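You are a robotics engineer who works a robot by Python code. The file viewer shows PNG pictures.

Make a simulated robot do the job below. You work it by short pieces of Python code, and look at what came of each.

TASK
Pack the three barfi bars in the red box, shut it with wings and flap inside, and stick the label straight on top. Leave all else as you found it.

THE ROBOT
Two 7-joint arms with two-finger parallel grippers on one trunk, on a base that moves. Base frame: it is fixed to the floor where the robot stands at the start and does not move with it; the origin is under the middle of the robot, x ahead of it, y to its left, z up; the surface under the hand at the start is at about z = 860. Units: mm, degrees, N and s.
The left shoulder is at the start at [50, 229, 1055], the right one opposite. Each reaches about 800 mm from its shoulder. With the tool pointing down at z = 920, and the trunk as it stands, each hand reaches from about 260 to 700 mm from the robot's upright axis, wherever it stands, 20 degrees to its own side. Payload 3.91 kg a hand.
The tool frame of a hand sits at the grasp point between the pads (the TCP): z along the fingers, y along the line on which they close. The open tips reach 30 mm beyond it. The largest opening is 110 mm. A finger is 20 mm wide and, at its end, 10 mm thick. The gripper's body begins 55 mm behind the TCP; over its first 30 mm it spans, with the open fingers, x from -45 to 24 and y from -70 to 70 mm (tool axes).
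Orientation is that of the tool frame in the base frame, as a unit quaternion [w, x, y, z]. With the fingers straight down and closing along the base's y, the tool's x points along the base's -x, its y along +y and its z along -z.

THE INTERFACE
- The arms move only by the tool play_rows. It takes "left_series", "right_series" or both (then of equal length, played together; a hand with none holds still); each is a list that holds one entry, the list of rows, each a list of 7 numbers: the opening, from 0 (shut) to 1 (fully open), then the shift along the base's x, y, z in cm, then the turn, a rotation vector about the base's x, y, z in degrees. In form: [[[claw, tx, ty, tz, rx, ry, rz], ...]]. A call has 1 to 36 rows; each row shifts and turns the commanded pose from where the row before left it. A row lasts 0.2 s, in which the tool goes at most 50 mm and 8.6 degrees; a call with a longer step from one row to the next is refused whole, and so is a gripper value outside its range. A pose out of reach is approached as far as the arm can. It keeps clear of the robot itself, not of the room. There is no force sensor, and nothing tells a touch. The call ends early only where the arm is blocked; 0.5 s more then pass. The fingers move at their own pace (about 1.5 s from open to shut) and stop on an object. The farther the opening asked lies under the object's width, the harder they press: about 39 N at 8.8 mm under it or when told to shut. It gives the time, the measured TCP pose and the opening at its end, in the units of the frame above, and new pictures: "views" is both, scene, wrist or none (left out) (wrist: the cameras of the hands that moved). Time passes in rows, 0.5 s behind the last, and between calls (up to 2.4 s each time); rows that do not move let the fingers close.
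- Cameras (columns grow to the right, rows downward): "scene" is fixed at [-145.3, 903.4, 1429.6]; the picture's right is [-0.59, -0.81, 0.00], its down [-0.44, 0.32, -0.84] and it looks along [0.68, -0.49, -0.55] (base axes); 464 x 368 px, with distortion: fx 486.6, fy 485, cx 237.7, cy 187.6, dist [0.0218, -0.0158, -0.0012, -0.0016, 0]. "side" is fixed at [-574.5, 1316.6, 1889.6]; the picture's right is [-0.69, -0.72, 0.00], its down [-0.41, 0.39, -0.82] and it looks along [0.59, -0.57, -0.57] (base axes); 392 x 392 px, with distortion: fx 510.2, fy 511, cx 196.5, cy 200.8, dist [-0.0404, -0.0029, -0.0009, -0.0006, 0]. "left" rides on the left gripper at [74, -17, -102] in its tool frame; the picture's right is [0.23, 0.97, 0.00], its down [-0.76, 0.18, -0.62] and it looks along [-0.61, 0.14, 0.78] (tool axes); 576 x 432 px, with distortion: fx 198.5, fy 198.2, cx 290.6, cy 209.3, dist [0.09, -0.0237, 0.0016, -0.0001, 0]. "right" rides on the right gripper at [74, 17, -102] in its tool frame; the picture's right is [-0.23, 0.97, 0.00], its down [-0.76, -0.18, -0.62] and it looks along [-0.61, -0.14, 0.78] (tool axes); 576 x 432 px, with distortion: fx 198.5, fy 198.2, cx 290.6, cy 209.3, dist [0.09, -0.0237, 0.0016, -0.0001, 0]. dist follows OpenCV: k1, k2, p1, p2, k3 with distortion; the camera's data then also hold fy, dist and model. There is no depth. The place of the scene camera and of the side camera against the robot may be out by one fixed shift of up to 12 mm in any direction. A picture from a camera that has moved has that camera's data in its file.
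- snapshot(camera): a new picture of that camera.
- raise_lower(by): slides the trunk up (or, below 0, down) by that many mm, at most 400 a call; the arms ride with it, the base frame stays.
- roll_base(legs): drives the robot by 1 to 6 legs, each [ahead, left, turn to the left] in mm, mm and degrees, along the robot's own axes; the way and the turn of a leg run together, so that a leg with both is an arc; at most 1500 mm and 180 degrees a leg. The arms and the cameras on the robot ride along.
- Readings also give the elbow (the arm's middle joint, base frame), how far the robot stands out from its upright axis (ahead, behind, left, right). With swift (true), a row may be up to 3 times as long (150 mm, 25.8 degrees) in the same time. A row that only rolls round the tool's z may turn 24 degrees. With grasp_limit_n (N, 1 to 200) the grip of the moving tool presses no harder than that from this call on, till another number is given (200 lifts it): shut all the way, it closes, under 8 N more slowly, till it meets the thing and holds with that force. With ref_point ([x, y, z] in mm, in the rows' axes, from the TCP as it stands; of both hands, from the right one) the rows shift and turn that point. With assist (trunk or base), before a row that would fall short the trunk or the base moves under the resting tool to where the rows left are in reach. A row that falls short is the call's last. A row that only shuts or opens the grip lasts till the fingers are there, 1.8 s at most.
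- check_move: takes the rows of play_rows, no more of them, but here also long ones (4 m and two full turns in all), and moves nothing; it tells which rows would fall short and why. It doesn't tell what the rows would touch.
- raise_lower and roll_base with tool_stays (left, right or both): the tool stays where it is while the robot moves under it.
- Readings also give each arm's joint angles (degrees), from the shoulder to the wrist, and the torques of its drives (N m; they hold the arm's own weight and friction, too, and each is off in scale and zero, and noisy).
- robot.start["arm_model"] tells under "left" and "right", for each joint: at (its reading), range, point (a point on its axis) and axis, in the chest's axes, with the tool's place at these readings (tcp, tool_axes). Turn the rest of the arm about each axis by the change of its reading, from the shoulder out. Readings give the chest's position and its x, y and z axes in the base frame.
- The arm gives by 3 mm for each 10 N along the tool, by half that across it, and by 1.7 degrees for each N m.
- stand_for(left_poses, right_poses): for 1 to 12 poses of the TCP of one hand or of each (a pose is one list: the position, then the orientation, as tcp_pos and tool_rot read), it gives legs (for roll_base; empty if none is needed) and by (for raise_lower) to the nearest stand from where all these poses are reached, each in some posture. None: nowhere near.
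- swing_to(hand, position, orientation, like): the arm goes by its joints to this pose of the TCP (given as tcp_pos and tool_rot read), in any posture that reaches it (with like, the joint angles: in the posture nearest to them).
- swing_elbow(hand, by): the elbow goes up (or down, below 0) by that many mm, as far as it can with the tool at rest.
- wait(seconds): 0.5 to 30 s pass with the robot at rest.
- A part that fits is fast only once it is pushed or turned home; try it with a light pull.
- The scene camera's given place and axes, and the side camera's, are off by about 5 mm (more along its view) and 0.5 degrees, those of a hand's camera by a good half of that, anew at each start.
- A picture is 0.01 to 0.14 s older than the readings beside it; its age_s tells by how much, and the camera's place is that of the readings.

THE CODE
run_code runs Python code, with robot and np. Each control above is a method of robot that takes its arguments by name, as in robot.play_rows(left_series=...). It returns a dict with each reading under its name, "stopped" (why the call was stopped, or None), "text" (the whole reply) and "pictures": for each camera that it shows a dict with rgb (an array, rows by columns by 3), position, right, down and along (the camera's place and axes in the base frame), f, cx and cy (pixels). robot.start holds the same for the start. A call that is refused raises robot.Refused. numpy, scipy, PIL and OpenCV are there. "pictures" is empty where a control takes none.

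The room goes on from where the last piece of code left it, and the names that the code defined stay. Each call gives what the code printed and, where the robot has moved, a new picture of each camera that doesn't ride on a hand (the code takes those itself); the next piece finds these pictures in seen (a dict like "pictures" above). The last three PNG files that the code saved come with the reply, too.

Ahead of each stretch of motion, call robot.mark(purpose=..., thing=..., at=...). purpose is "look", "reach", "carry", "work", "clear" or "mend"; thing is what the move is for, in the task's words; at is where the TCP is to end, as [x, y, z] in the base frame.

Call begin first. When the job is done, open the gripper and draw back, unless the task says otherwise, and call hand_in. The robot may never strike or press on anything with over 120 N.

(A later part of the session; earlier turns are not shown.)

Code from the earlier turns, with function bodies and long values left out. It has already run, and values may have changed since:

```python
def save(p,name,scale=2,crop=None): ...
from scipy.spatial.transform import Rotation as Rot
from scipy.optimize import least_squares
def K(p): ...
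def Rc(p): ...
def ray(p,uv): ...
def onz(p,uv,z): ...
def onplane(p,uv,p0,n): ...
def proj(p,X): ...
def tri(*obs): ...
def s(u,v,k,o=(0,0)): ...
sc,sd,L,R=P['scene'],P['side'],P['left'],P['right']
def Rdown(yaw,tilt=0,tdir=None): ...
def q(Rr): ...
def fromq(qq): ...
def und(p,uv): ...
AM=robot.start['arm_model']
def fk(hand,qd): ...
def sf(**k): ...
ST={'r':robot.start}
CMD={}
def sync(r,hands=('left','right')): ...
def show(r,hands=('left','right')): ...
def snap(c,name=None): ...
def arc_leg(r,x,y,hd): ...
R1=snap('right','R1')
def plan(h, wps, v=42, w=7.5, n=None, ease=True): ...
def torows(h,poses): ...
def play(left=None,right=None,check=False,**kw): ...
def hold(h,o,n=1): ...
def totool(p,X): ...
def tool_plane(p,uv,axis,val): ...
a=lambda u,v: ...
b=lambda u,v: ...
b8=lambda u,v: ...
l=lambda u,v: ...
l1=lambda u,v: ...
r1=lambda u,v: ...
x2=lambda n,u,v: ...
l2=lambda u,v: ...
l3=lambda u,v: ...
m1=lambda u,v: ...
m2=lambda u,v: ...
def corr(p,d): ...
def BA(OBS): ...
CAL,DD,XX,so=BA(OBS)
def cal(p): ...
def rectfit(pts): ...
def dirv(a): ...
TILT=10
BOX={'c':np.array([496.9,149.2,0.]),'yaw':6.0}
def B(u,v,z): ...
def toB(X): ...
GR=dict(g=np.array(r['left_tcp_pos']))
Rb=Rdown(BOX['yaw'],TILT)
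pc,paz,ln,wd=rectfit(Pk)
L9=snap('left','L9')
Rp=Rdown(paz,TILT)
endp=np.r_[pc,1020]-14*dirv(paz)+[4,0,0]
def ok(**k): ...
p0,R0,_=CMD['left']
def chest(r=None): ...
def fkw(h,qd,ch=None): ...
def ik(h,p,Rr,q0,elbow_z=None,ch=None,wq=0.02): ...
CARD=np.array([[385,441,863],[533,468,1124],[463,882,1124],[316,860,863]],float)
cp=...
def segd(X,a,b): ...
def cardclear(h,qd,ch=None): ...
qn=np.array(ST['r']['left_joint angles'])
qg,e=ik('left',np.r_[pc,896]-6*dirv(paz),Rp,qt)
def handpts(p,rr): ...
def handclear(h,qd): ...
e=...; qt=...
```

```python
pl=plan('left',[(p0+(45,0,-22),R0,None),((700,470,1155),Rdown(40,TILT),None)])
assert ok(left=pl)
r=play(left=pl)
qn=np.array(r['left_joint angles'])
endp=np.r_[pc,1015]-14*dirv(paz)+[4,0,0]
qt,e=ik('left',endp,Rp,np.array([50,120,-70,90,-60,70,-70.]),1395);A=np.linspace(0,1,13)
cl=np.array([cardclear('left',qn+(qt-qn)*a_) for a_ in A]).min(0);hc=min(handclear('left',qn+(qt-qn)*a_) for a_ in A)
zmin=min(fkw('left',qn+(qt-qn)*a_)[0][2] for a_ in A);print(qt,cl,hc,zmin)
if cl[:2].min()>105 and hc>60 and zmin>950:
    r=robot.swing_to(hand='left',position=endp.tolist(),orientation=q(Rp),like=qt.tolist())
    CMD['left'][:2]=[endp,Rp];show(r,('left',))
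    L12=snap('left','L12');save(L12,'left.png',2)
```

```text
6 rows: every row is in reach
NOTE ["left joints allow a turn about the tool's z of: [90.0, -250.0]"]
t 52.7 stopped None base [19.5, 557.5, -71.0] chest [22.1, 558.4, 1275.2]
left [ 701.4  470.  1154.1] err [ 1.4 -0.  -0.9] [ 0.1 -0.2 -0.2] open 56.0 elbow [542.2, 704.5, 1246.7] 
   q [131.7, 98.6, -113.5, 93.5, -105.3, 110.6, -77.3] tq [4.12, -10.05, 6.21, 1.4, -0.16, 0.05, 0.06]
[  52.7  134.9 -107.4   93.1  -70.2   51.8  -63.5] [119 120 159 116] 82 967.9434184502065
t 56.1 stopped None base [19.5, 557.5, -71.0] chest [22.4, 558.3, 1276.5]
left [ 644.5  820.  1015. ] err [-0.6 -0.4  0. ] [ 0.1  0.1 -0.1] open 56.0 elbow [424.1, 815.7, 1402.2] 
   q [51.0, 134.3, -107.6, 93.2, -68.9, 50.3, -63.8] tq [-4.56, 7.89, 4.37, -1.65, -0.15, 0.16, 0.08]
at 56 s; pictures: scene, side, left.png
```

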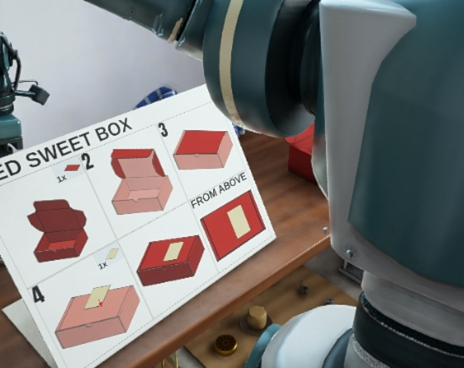

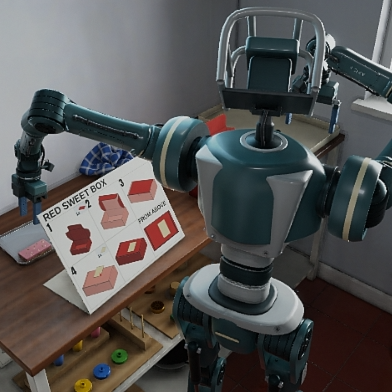

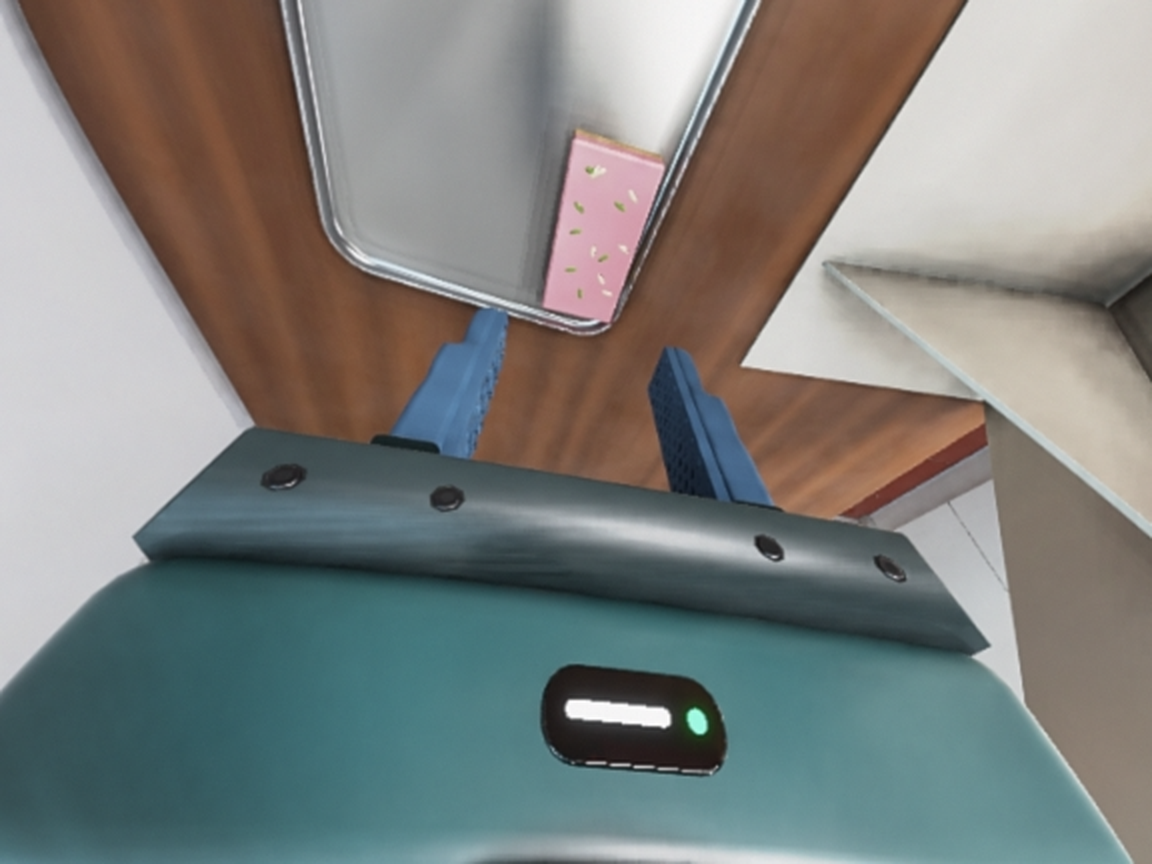

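```python
c12=cal(L12)
Pk=[onz(c12,s(*uv,2),879.3) for uv in [(664,164),(573,139),(611,323),(543,308)]]
print(rectfit(Pk),pc,paz)
pc2=(rectfit(Pk)[0]+pc)/2
side=dirv(paz-90)
g=np.r_[pc2,907]-7*dirv(paz)+0.5*side
pl=plan('left',[(g+[0,0,35]-2*dirv(paz),Rp,57),(g,Rp,57)],v=28)
pl+=[(g+side*d+[0,0,dz],Rp,57/110) for d,dz in [(5,0),(11,0),(15,-1),(15.5,-6),(15.5,-10.5)]]
assert ok(left=pl)
r=play(left=pl)
print(cardclear('left',r['left_joint angles']))
save(snap('left','L13'),'left.png',2)
```

```text
(array([638.2, 835.4]), np.float64(96.40960390545561), np.float64(91.29021099393125), np.float64(44.96128662807542)) [639.5 834.3] 96.37839488119891
10 rows: every row is in reach
NOTE ["left joints allow a turn about the tool's z of: [110.0, -310.0]"]
t 58.5 stopped None base [19.5, 557.5, -71.0] chest [21.9, 558.6, 1275.9]
left [655.  831.4 896.4] err [-0.5  1.7 -0.1] [ 0.1  0.1 -0.1] open 56.0 elbow [475.6, 797.6, 1322.3] 
   q [64.9, 118.9, -130.7, 79.5, -67.0, 38.2, -65.2] tq [-4.68, 5.98, 3.32, -1.43, -0.16, 0.16, 0.11]
[195, 118, 183, 237]
at 58 s; pictures: scene, side, left.png
```

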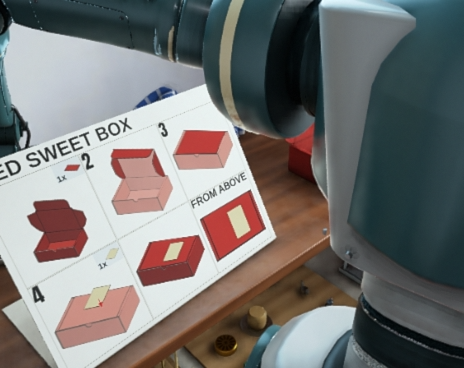

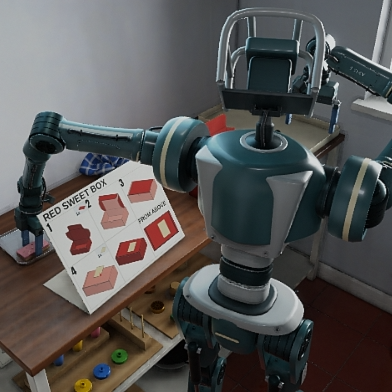

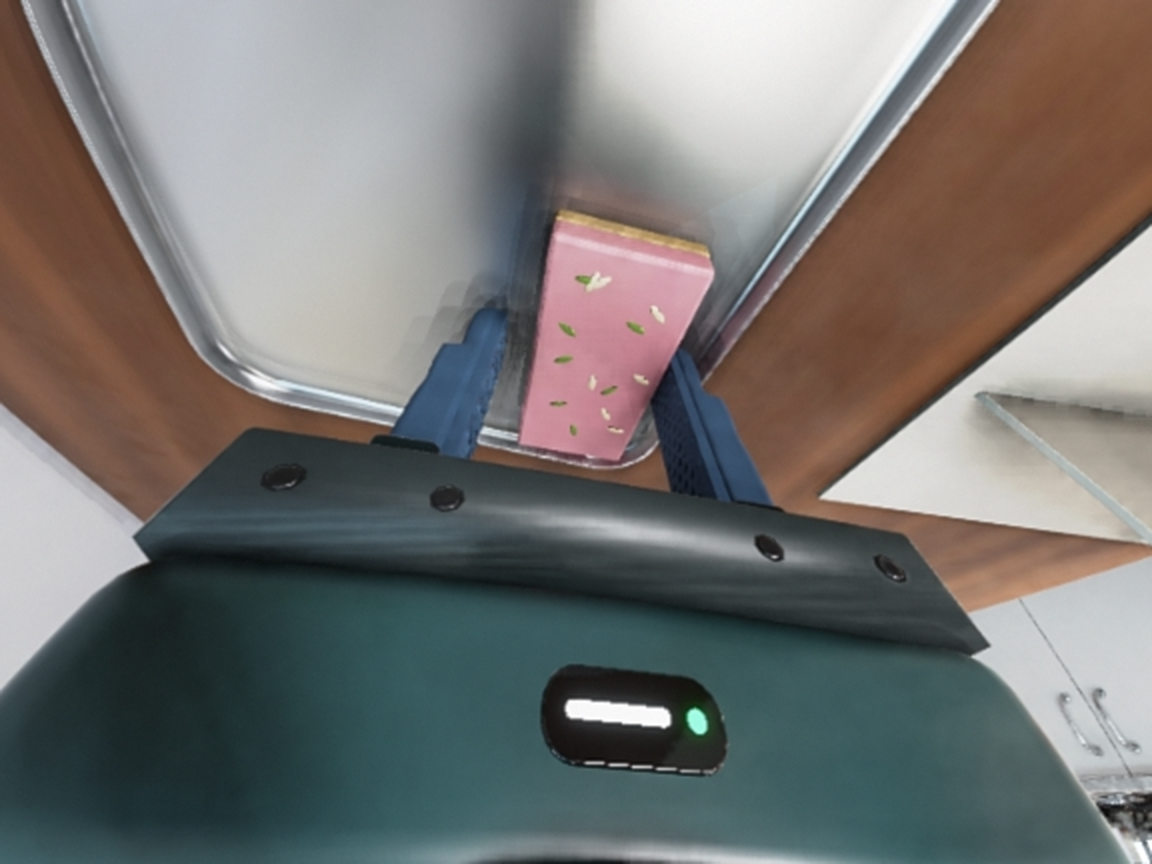

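```python
r=play(left=hold('left',0))
GR['p']=np.array(r['left_tcp_pos'])
assert 42<r['left_opening']<48
p0=CMD['left'][0]
pl=plan('left',[(p0+[3,-8,70],None,None),((690,630,1140),Rdown(60,TILT),None),((575,400,1200),Rdown(25,TILT),None),(B(-18,75,1150),Rb,None),(B(2,58,1030),Rb,None)])
print(ok(left=pl))
def sim(h,pl,q0=None,ch=None,verbose=True):
    qq=np.array(ST['r'][h+'_joint angles']) if q0 is None else q0;out=[]
    for p,rr,o in pl:
        qq,e=ik(h,p,rr,qq,ch=ch);out.append(qq)
        if verbose: print(p,qq,round(e,1),fkw(h,qq,ch)[2][3],cardclear(h,qq,ch),handclear(h,qq))
    return out
_=sim('left',pl)
```

```text
NOTE ["left joints allow a turn about the tool's z of: [110.0, -310.0]"]
t 59.8 stopped None base [19.5, 557.5, -71.0] chest [21.9, 558.5, 1276.0]
left [655.4 831.2 896.6] err [-0.1  1.5  0.1] [ 0.1  0.2 -0.1] open 45.8 elbow [475.6, 797.6, 1322.3] 
   q [64.8, 118.8, -130.6, 79.4, -66.9, 38.3, -65.2] tq [-3.95, 5.47, 2.98, -1.93, -0.12, 0.1, 0.07]
25 rows: every row is in reach
True
[656.1 828.9 917.1] [  61.7  121.4 -125.6   81.7  -67.9   40.5  -64.8] 0.0 [ 468.3  803.7 1335.8] [208, 127, 181, 228] 133
[657.8 823.8 955.8] [  56.9  125.9 -117.1   85.7  -68.9   45.1  -64.2] 0.0 [ 454.2  809.  1359.9] [229, 145, 181, 211] 118
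[660.7 814.4 988.4] [  53.8  129.5 -110.4   89.1  -70.    48.7  -66.4] 0.0 [ 442.3  811.6 1378.3] [245, 161, 181, 195] 109
[ 665.6  795.  1020. ] [  51.1  132.2 -103.4   92.5  -71.1   52.4  -68.8] 0.0 [ 433.8  810.8 1394.1] [256, 179, 181, 182] 109
[ 671.8  767.7 1050.1] [ 48.7 133.8 -95.9  95.4 -71.7  56.5 -70.5] 0.0 [ 429.5  807.3 1406.7] [264, 197, 183, 174] 109
[ 678.2  735.1 1078. ] [ 46.6 134.3 -88.3  97.6 -72.   60.7 -71.7] 0.0 [ 429.6  801.6 1415.6] [268, 215, 184, 170] 110
[ 684.1  699.7 1102.8] [ 44.6 133.8 -80.7  98.9 -72.1  64.9 -72.7] 0.0 [ 433.9  794.5 1420.9] [269, 231, 185, 169] 114
[ 688.3  664.1 1123.6] [ 42.7 132.4 -73.4  99.7 -72.2  68.7 -73.6] 0.0 [ 441.1  786.3 1423.2] [269, 244, 185, 169] 120
[ 690.   630.9 1139.6] [ 41.  130.7 -66.9 100.1 -72.5  71.8 -74.7] 0.0 [ 449.6  778.1 1423.2] [267, 253, 183, 168] 125
[ 685.8  599.1 1152.7] [ 39.4 129.2 -60.9 101.4 -72.9  74.5 -75.2] 0.0 [ 456.9  770.5 1423.1] [265, 259, 175, 164] 127
[ 673.9  566.  1165.3] [ 37.7 127.8 -54.5 103.9 -73.2  77.  -74.6] 0.0 [ 463.2  763.1 1423.4] [264, 262, 159, 158] 124
[ 656.4  531.8 1176.7] [ 35.6 126.2 -47.5 106.8 -73.4  79.6 -73.3] 0.0 [ 470.4  754.5 1423. ] [262, 262, 139, 155] 113
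[ 635.4  497.2 1186.5] [ 32.6 123.9 -39.7 109.6 -73.5  82.3 -71.3] 0.0 [ 480.1  743.1 1421. ] [260, 261, 115, 161] 94
[ 613.   462.4 1194. ] [ 28.  121.  -30.5 111.7 -73.7  84.9 -69.2] 0.0 [ 492.6  727.3 1417.3] [256, 263, 94, 174] 76
[ 591.2  428.1 1198.7] [ 20.1 118.3 -19.3 113.  -73.6  86.5 -67.4] 0.0 [ 505.4  705.7 1415.1] [252, 267, 86, 192] 61
[ 571.9  394.4 1199.9] [  8.6 118.6  -7.4 113.  -72.2  85.2 -66.7] 0.0 [ 512.3  677.7 1423.5] [256, 272, 96, 212] 61
[ 550.1  356.6 1197.2] [ -4.6 122.9   3.5 112.1 -69.   80.8 -65.5] 0.0 [ 511.   639.5 1443.2] [265, 280, 120, 237] 81
[ 525.2  315.8 1190.9] [-16.1 128.9  12.3 110.1 -65.7  76.  -64.5] 0.0 [ 504.2  594.7 1460.9] [274, 291, 155, 267] 115
[ 501.3  276.9 1181.4] [-25.2 134.9  18.9 107.2 -63.2  72.1 -64.2] 0.0 [ 494.7  550.7 1470. ] [280, 302, 194, 298] 154
[ 482.3  244.6 1169.3] [-32.  139.7  23.3 104.1 -61.8  69.2 -64.9] 0.0 [ 485.6  514.2 1470.9] [284, 310, 226, 323] 185
[ 472.1  223.8 1155.1] [-36.7 142.4  25.7 101.8 -61.9  66.9 -66.5] 0.0 [ 480.7  490.4 1466.3] [284, 311, 245, 335] 197
[ 472.   215.3 1135.2] [-40.2 143.3  25.9 100.8 -63.   64.3 -66.7] 0.0 [ 481.   476.7 1458.4] [283, 303, 250, 334] 197
[ 476.3  209.4 1099.6] [-45.2 144.2  25.2  99.5 -65.2  59.9 -65.6] 0.0 [ 483.4  459.3 1443.6] [279, 285, 251, 326] 191
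[ 485.8  205.9 1054.2] [-51.7 144.7  24.1  97.2 -68.   54.7 -64.8] 0.0 [ 487.4  440.6 1421.5] [271, 262, 251, 312] 187
[ 493.   205.4 1030. ] [-55.2 144.9  23.5  95.5 -69.4  52.1 -64.7] 0.0 [ 489.9  432.2 1408.2] [265, 248, 252, 304] 186
at 60 s; pictures: scene, side
```

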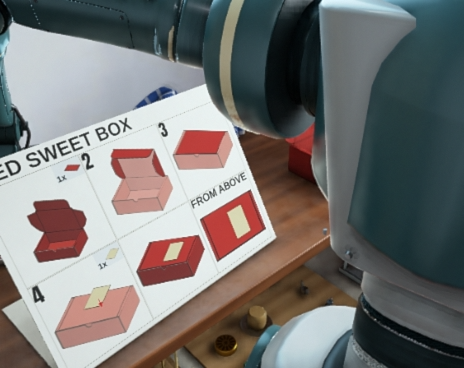

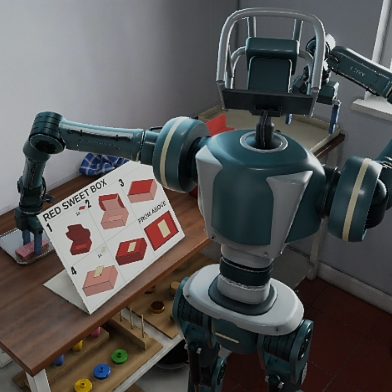

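```python
robot.mark(purpose='carry',thing='pink barfi bar',at=B(8,58,899).tolist())
r=play(left=pl)
print(cardclear('left',r['left_joint angles']))
L14=snap('left','L14');save(L14,'left.png',2.5)
```

```text
NOTE ["left joints allow a turn about the tool's z of: [110.0, -230.0]"]
t 65.3 stopped None base [19.5, 557.5, -71.0] chest [23.6, 556.9, 1276.5]
left [ 493.6  203.  1029.8] err [ 0.6 -2.4 -0.2] [ 0.  -0.1  0.1] open 45.8 elbow [510.0, 446.6, 1384.7] 
   q [-59.7, 138.9, 32.9, 95.3, -77.2, 59.1, -62.1] tq [13.68, 2.02, 4.97, -1.09, -0.17, 0.07, 0.09]
[245, 232, 254, 306]
at 65 s; pictures: scene, side, left.png
```

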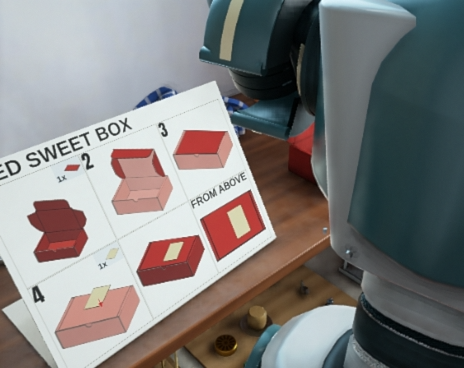

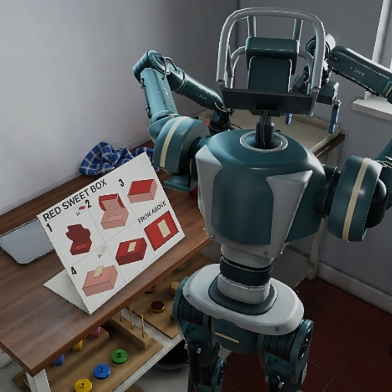

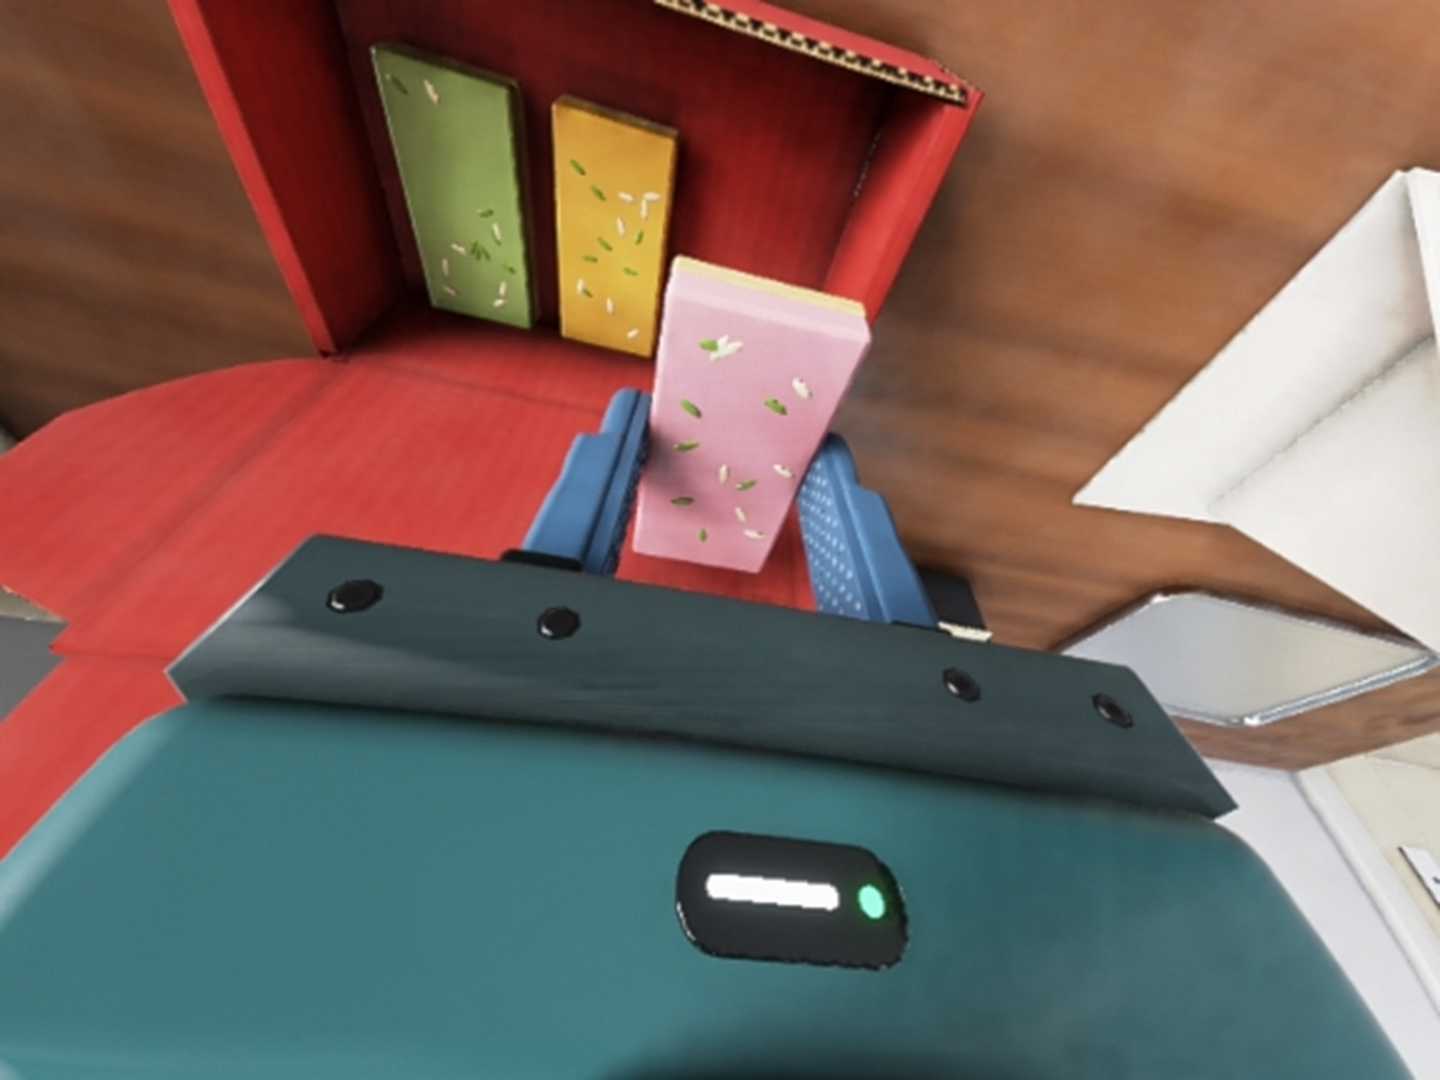

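```python
c14=cal(L14)
print('yellow',[toB(onz(c14,s(*uv,2.5),882)) for uv in [(553,107),(677,140),(652,358),(561,337)]])
print('rim',[toB(onz(c14,s(*uv,2.5),925)) for uv in [(213,10),(333,350),(962,108),(880,290),(800,52)]])
zt=879.3+L14['tcp'][2]-GR['p'][2]
print([toB(onz(c14,s(*uv,2.5),zt)) for uv in [(872,337),(667,287),(759,573),(632,551)]],toB(L14['tcp']))
pl=plan('left',[(B(8,60.5,965),Rb,None),(B(9,60.5,925),Rb,None)],v=28)
full=plan('left',[(B(8,60.5,965),Rb,None),(B(9,60.5,899),Rb,None)],v=28)
if ok(left=full):
    r=play(left=pl);print(toB(r['left_tcp_pos']),cardclear('left',r['left_joint angles']))
    L15=snap('left','L15');save(L15,'left.png',2.5)
```

```text
yellow [array([-28.9, -21.5, 882. ]), array([-30.9,  23.7, 882. ]), array([ 60.1,  23.9, 882. ]), array([ 60.7, -21.8, 882. ])]
rim [array([-36.7, -98.5, 925. ]), array([  66.2, -103. ,  925. ]), array([-66.4, 106.7, 925. ]), array([-14.6, 107.4, 925. ]), array([-67.2,  57.1, 925. ])]
[array([ -36.5,   80.1, 1012.5]), array([ -36.3,   34.1, 1012.5]), array([  55.9,   80.3, 1012.5]), array([  55.6,   34.4, 1012.5])] [   2.3   55.6 1029.8]
6 rows: left hand would fall short: row 4, 5, 6 (row 4: joint 1, 2 at its end (1 is at the shoulder); short by 15.0 mm and 0.0 degrees; another posture of the arm reaches the last pose; with assist the robot looks for a place from which the rows are in reach)
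at 65 s; pictures: scene, side
```

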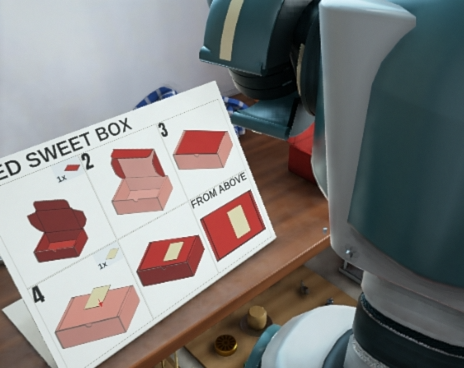

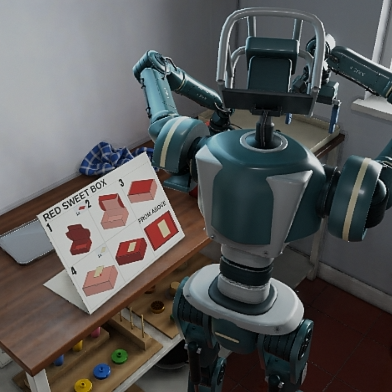

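```python
r=robot.raise_lower(by=-65);sync(r);show(r);print(r['text'].split('\n')[-1])
CMD['left'][1]=Rb if (CMD['left'][1]*Rb.inv()).magnitude()<0.006 else CMD['left'][1]
L15=snap('left','L15');save(L15,'left.png',2.5);print(toB(r['left_tcp_pos']))
full=plan('left',[(B(8,60,930),Rb,None),(B(9,60,899),Rb,None)],v=22);ok(left=full)
```

```text
t 66.6 stopped None base [19.5, 557.5, -71.0] chest [22.0, 558.6, 1211.7]
left [492.2 203.1 967.3] err [0. 0. 0.] [0. 0. 0.] open 45.8 elbow [510.4, 449.1, 1319.5] 
   q [-59.6, 138.8, 33.1, 95.3, -77.2, 59.3, -62.1] tq [12.73, 2.9, 5.08, -2.09, -0.23, 0.05, 0.1]
right [ 120.7  221.  1237.3] err [0. 0. 0.] [0. 0. 0.] open 109.6 elbow [-153.3, 146.8, 1323.1] 
   q [110.2, 16.5, -72.0, 99.0, -65.9, 109.0, -90.3] tq [11.9, 0.19, 5.08, -2.96, -0.05, -0.22, 0.17]
chest axes: [[0.3272, -0.945, 0.0002], [0.945, 0.3272, 0.0], [-0.0001, 0.0002, 1.0]]
[  1.   55.8 967.3]
5 rows: every row is in reach
at 67 s; pictures: scene, side, left.png
```

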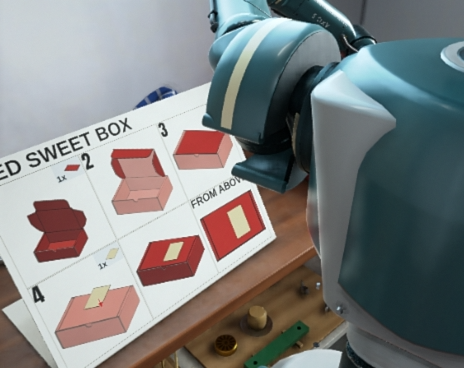

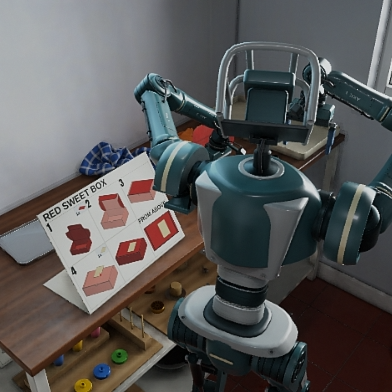

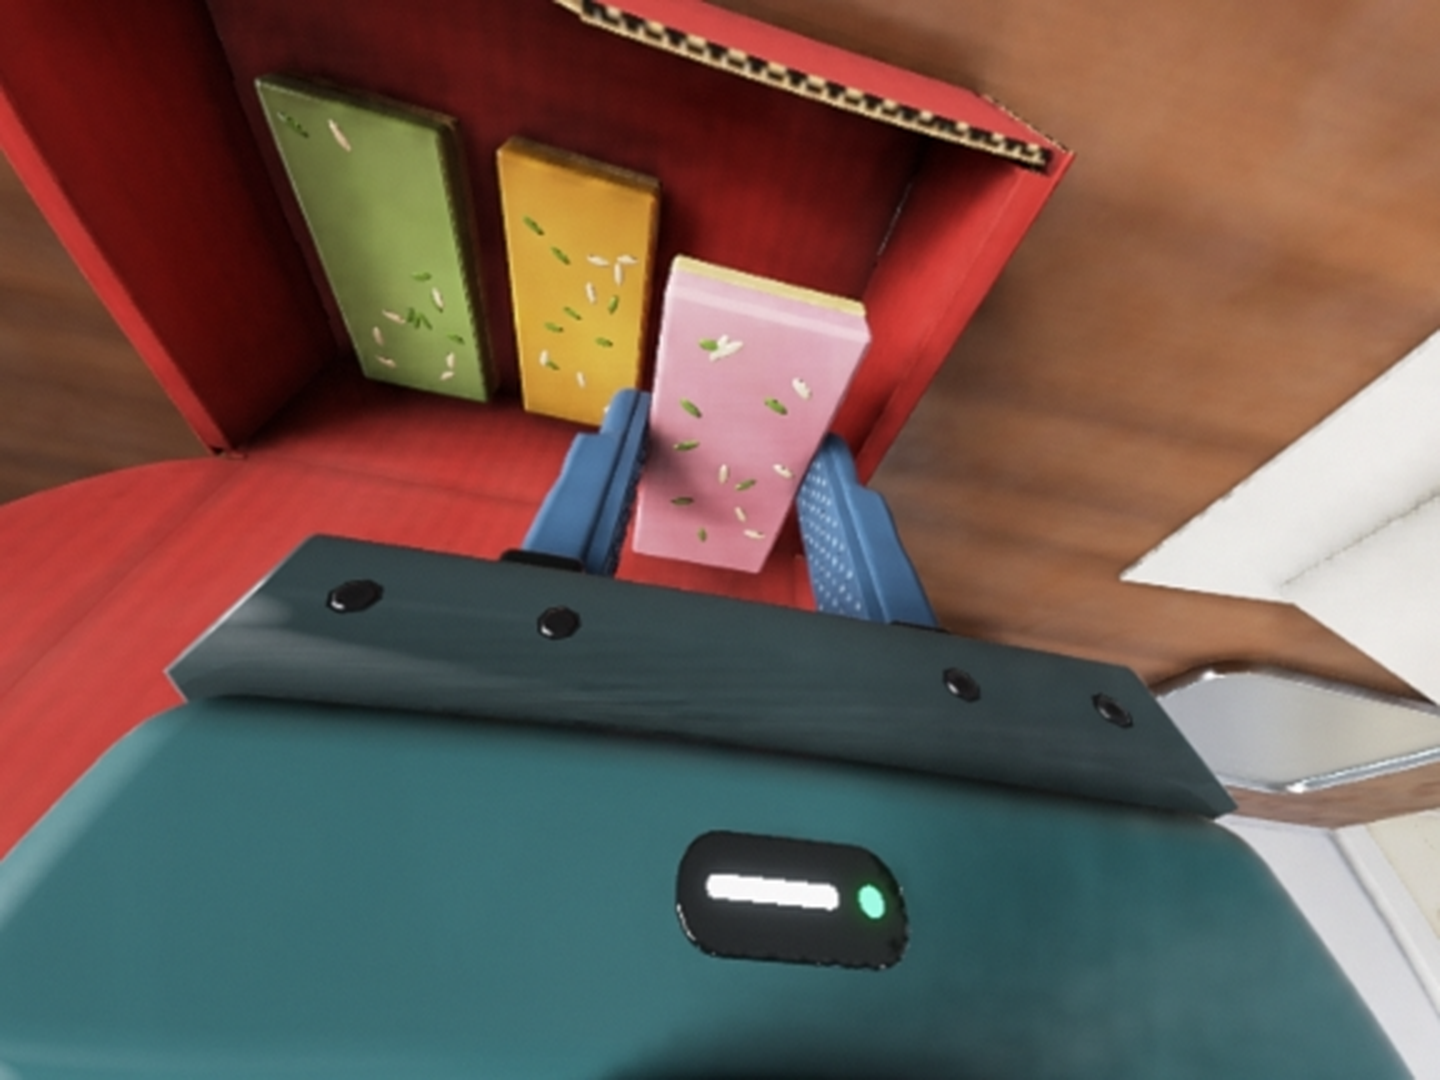

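```python
c15=cal(L15)
yl=[toB(onz(c15,s(*uv,2.5),882)) for uv in [(497,155),(657,195),(641,385)]];print('yellow',yl)
print('rim',[toB(onz(c15,s(*uv,2.5),925)) for uv in [(1030,175),(858,460),(232,447),(900,133)]])
zt=879.3+L15['tcp'][2]-GR['p'][2]
pk=np.array([toB(onz(c15,s(*uv,2.5),zt)) for uv in [(872,337),(667,287),(759,573),(632,551)]]);print(pk.mean(0),toB(L15['tcp']))
pl=plan('left',[(B(8,59.5,930),Rb,None),(B(8.5,59.5,915),Rb,None)],v=22)
r=play(left=pl);print(toB(r['left_tcp_pos']),cardclear('left',r['left_joint angles']))
v=toB(r['left_tcp_pos'])
t=B(8.5+(8.5-v[0]),59.5+(59.0-v[1]),915+(899.2-v[2]))
r=play(left=plan('left',[(t,Rb,None)],n=2));print(toB(r['left_tcp_pos']))
save(snap('left','L16'),'left.png',2)
```

```text
yellow [array([-29.5, -19.4, 882. ]), array([-31.6,  24.8, 882. ]), array([ 32.8,  26. , 882. ])]
rim [array([-65.5, 104. , 925. ]), array([ 13.9, 102.8, 925. ]), array([ 62.9, -97.2, 925. ]), array([-66.1,  74.9, 925. ])]
[  6.8  57.  950. ] [  1.   55.8 967.3]
NOTE ["left joints allow a turn about the tool's z of: [110.0, -230.0]"]
t 67.8 stopped None base [19.5, 557.5, -71.0] chest [22.2, 558.4, 1211.8]
left [499.5 208.  913.3] err [ 0.2  0.4 -1.7] [ 0.  -0.1  0.1] open 45.8 elbow [511.1, 434.3, 1291.6] 
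   q [-66.4, 140.0, 31.3, 92.7, -80.2, 53.0, -60.6] tq [13.46, 2.12, 5.18, -1.14, -0.16, 0.1, 0.09]
[  8.7  59.9 913.3] [169, 157, 248, 275]
NOTE ["left joints allow a turn about the tool's z of: [110.0, -230.0]"]
t 68.6 stopped None base [19.5, 557.5, -71.0] chest [21.7, 558.3, 1213.0]
left [499.4 208.9 897.8] err [ 0.2  2.3 -3.1] [ 0.  -0.1  0.1] open 45.8 elbow [504.2, 415.1, 1293.4] 
   q [-67.1, 143.6, 26.9, 91.4, -77.3, 47.9, -60.9] tq [14.16, 1.45, 4.74, -1.69, -0.14, 0.21, 0.02]
[  8.7  60.8 897.8]
at 69 s; pictures: scene, side, left.png
```

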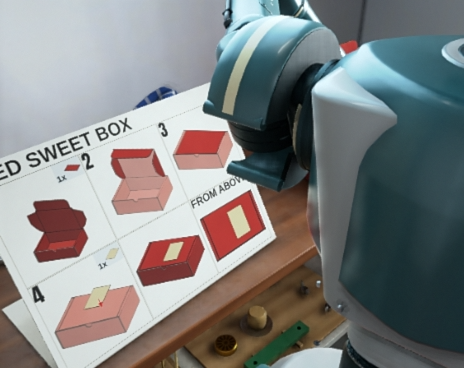

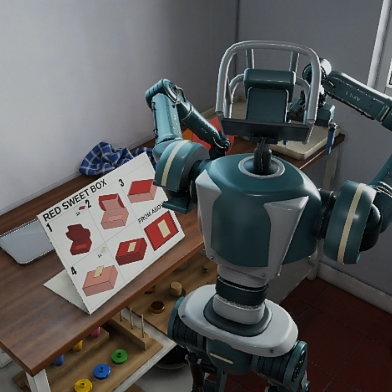

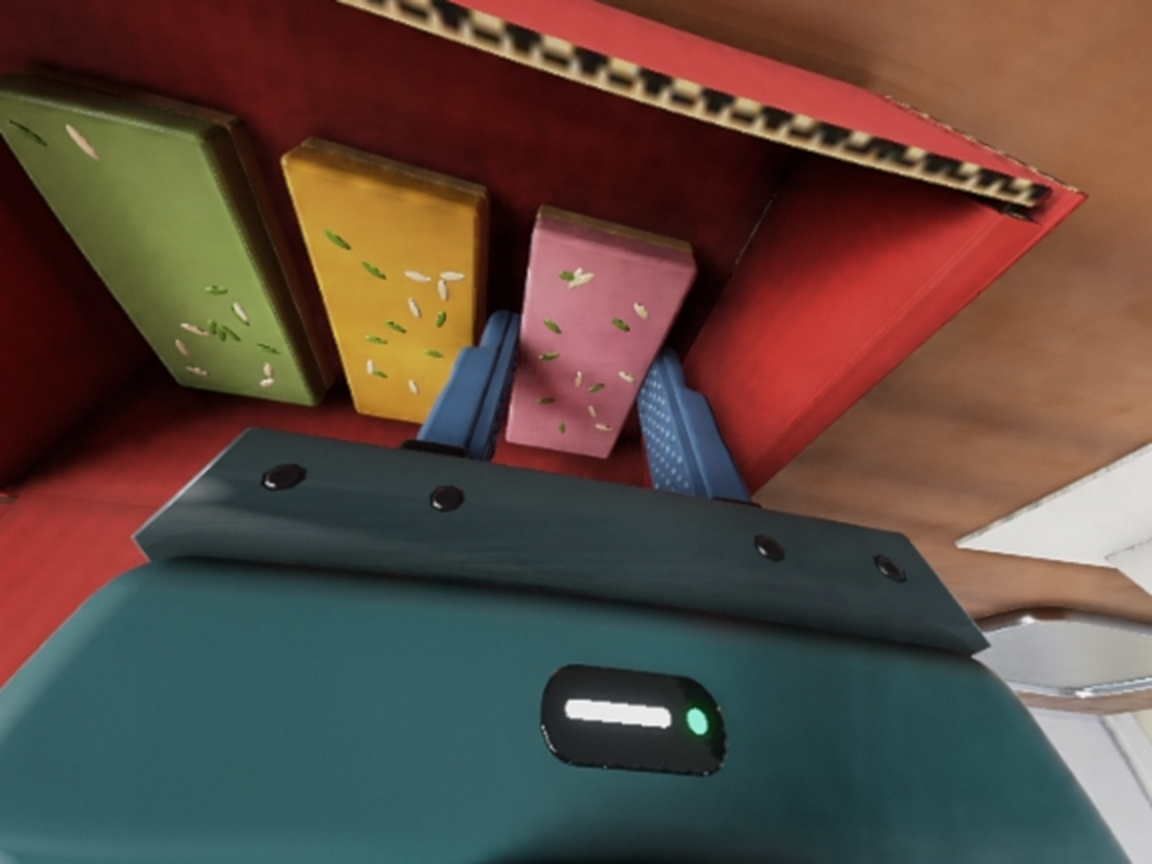

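```python
robot.mark(purpose='clear',thing='pink barfi bar',at=B(-40,45,1060).tolist())
t=CMD['left'][0]+[0,-1,1.5]
r=play(left=[(t,Rb,0.),(t,Rb,50/110),(t,Rb,50/110)])
pl=plan('left',[(B(7,58,945),Rb,50),(B(-5,55,1000),Rb,50),(B(-45,45,1070),Rdown(10,TILT),40)])
if ok(left=pl):
    r=play(left=pl)
    L17=snap('left','L17');save(L17,'left.png',2.5)
    R4=snap('right','R4');save(R4,'right.png',2.5)
```

```text
NOTE ["left joints allow a turn about the tool's z of: [110.0, -230.0]"]
t 69.3 stopped None base [19.5, 557.5, -71.0] chest [21.6, 558.3, 1212.9]
left [501.2 205.7 899.9] err [ 2.   0.1 -2.5] [ 0.  -0.1  0.1] open 49.6 elbow [502.2, 414.6, 1297.4] 
   q [-66.9, 143.6, 27.1, 91.1, -77.0, 48.3, -61.3] tq [13.11, 1.68, 4.15, -1.3, -0.11, 0.11, 0.07]
6 rows: every row is in reach
NOTE ["left joints allow a turn about the tool's z of: [110.0, -230.0]"]
t 71.0 stopped None base [19.5, 557.5, -71.0] chest [23.2, 558.4, 1213.1]
left [ 447.5  187.6 1068.8] err [-0.1  0.  -1.2] [-0.2 -0.   0.2] open 39.7 elbow [490.6, 453.4, 1362.6] 
   q [-49.6, 142.6, 39.0, 96.3, -68.3, 71.4, -57.6] tq [12.49, 2.57, 5.26, -2.11, -0.01, 0.13, 0.03]
at 71 s; pictures: scene, side, left.png, right.png
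```

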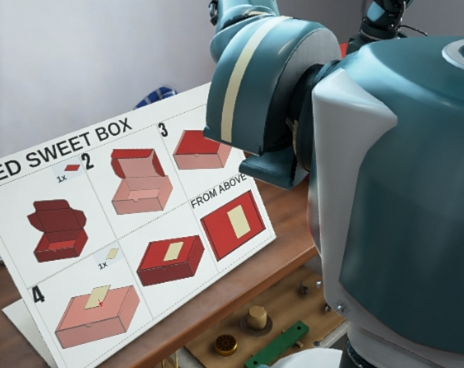

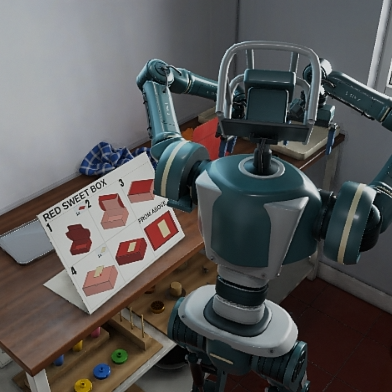

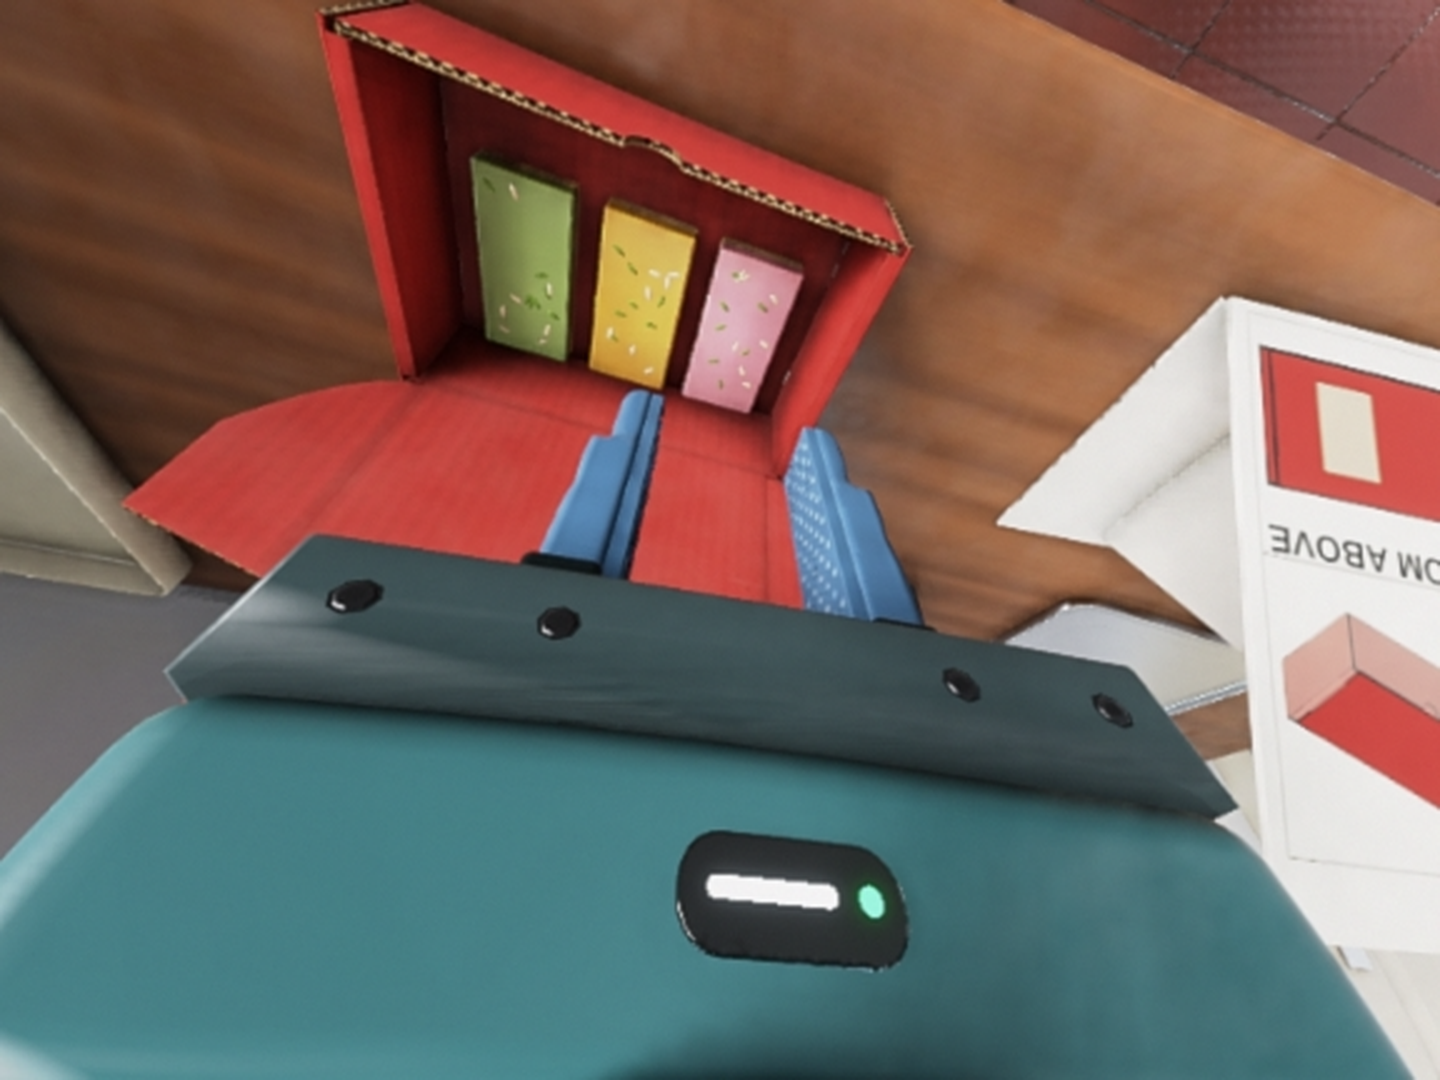

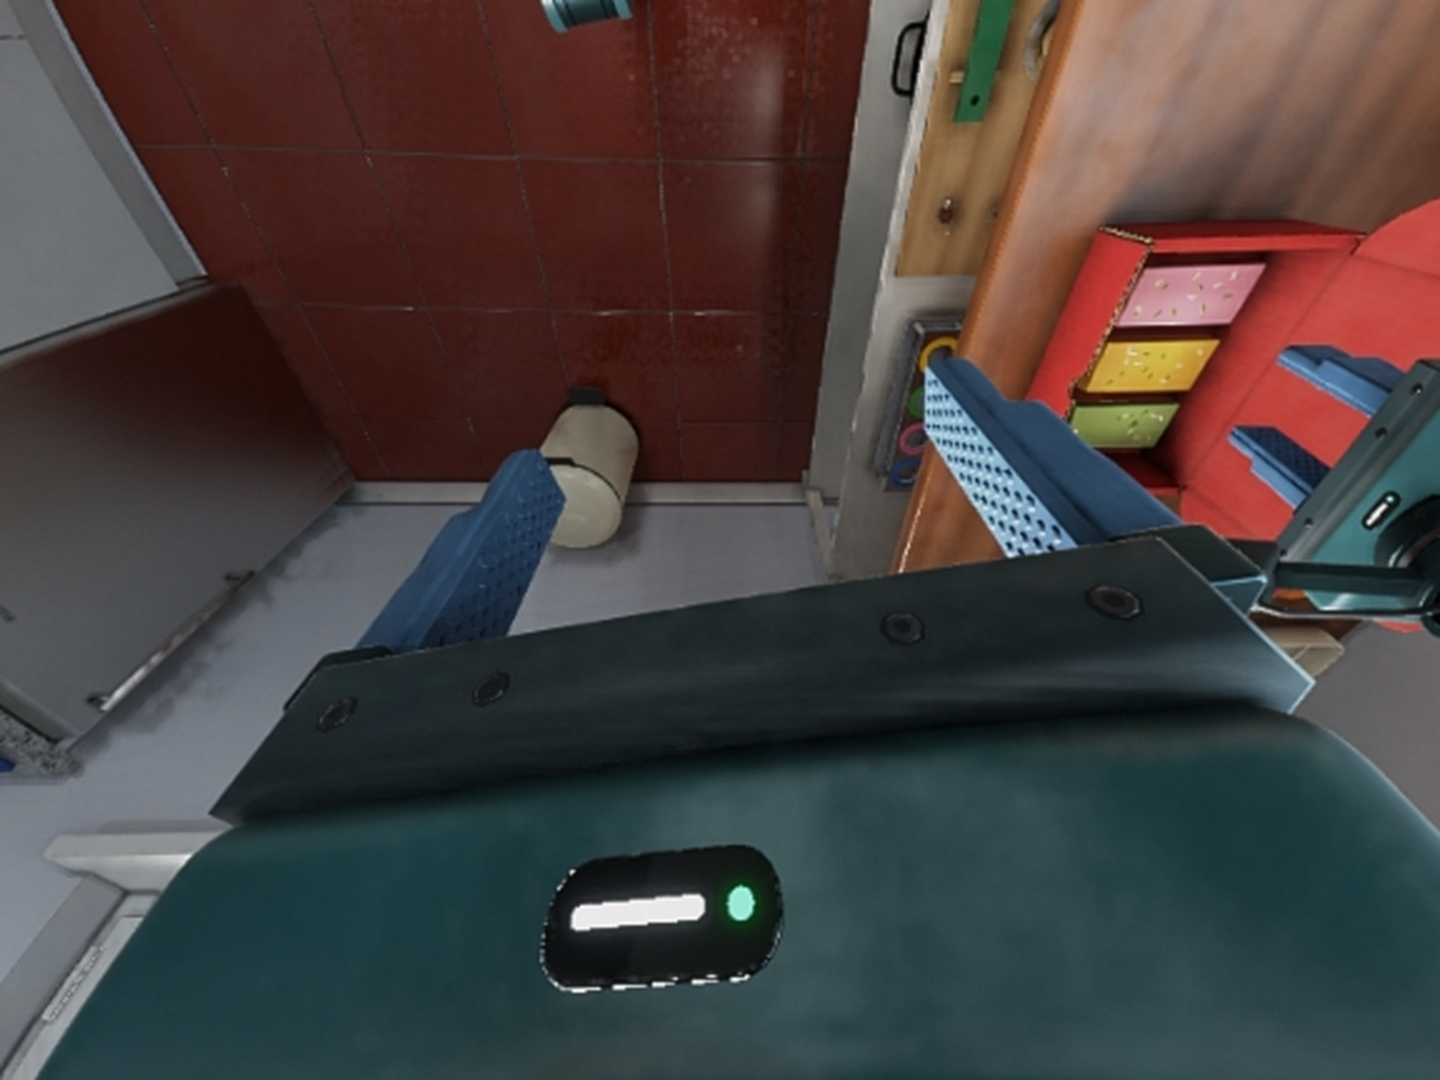

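```python
c17=cal(L17);csc=cal(sc);cR1=cal(R1)
print('corners',[toB(onz(c17,s(*uv,2.5),925)) for uv in [(317,12),(913,247),(400,378)]])
def onlid(c,uv,u=68.0): return toB(onplane(c,uv,B(u,0,0),dirv(BOX['yaw'])))
print('R wing',[onlid(c17,s(*uv,2.5)) for uv in [(395,381),(340,386),(280,400),(222,421),(122,503),(255,578),(415,392),(290,530)]])
print('sc',[onlid(csc,s(*uv,7,(265,30))) for uv in [(180,797),(140,768),(110,725),(95,678),(100,520),(228,415),(243,385),(252,250),(295,180),(600,70),(645,105),(638,240),(203,790),(597,615),(228,470)]])
print('R1',[onlid(cR1,s(*uv,7,(385,55))) for uv in [(868,280),(905,228),(970,178),(1070,128),(1225,66),(1330,388),(495,878),(780,1090),(805,1097),(735,1115),(915,1172),(1010,1187),(1330,878),(1330,450)]])
for k in ['wA','wB','fR','fL','hL','hR','inBR','FLt','FRt','BLb']: print(k,toB(XX[k]))
print(tri((c17,s(122,503,2.5)),(cal(L9),s(-5,715,2.5))))
print([toB(tri((c17,s(*a_,2.5)),(cal(L14),s(*b_,2.5)))[0]) for a_,b_ in [((222,421),(63,414)),((400,378),(322,353)),((913,247),(985,94))]])
```

```text
corners [array([ -70. , -107.4,  925. ]), array([-71. , 110.7, 925. ]), array([  68.7, -107.5,  925. ])]
R wing [array([  68. , -107.9,  929.1]), array([  68. , -125.5,  943.3]), array([  68. , -139.6,  962.5]), array([  68. , -149.1,  982.8]), array([  68. , -149.6, 1031.6]), array([  68. ,  -98.3, 1052.2]), array([ 68. , -97. , 933.5]), array([  68. , -100. , 1029.9])]
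sc [array([ 68. , 109.7, 929. ]), array([ 68. , 128.9, 945.9]), array([ 68. , 143.4, 965.3]), array([ 68. , 150.9, 983.3]), array([  68. ,  151.9, 1033.6]), array([  68. ,   99.2, 1051.2]), array([  68. ,   93.4, 1058.9]), array([  68. ,   93.6, 1099.3]), array([  68. ,   76.9, 1115.9]), array([  68. ,  -64.3, 1119.2]), array([  68. ,  -90.6, 1103.1]), array([  68. ,  -96.7, 1058.3]), array([ 68. ,  99. , 927.7]), array([  68. , -102.1,  924.4]), array([  68. ,   97.5, 1033.6])]
R1 [array([ 68. ,  97.6, 924.7]), array([ 68. , 110.5, 926.4]), array([ 68. , 123.4, 936.3]), array([ 68. , 136.3, 954.7]), array([ 68. , 151.4, 982.4]), array([  68. ,   97.7, 1048.1]), array([ 68. , -97.8, 922.8]), array([  68. ,  -96.5, 1052.2]), array([  68. ,  -93.6, 1059. ]), array([  68. , -111. , 1046.6]), array([  68. ,  -91.9, 1094. ]), array([  68. ,  -80.2, 1112.6]), array([  68. ,   13.6, 1114.7]), array([  68. ,   87. , 1056.5])]
wA [ 67.1 151.4 983.5]
wB [  67.7  151.3 1033.7]
fR [  65.7  -92.2 1060.1]
fL [  67.8   94.3 1059.5]
hL [ 65.8  98.4 927.8]
hR [ 62.8 -94.5 928.5]
inBR [ 64.6 -96.6 865.3]
FLt [-70.8 109.7 925.2]
FRt [ -69.5 -106.9  924.4]
BLb [ 70.3 110.2 862.2]
(array([638.4, -35.1, 997.7]), [[-0.2, -0.1], [0.3, 0.1]])
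[array([  61.6, -143.1,  989.6]), array([  68.1, -107.1,  925.9]), array([-70.2, 112.1, 921.9])]
at 71 s; pictures: none, as the robot has not moved
```

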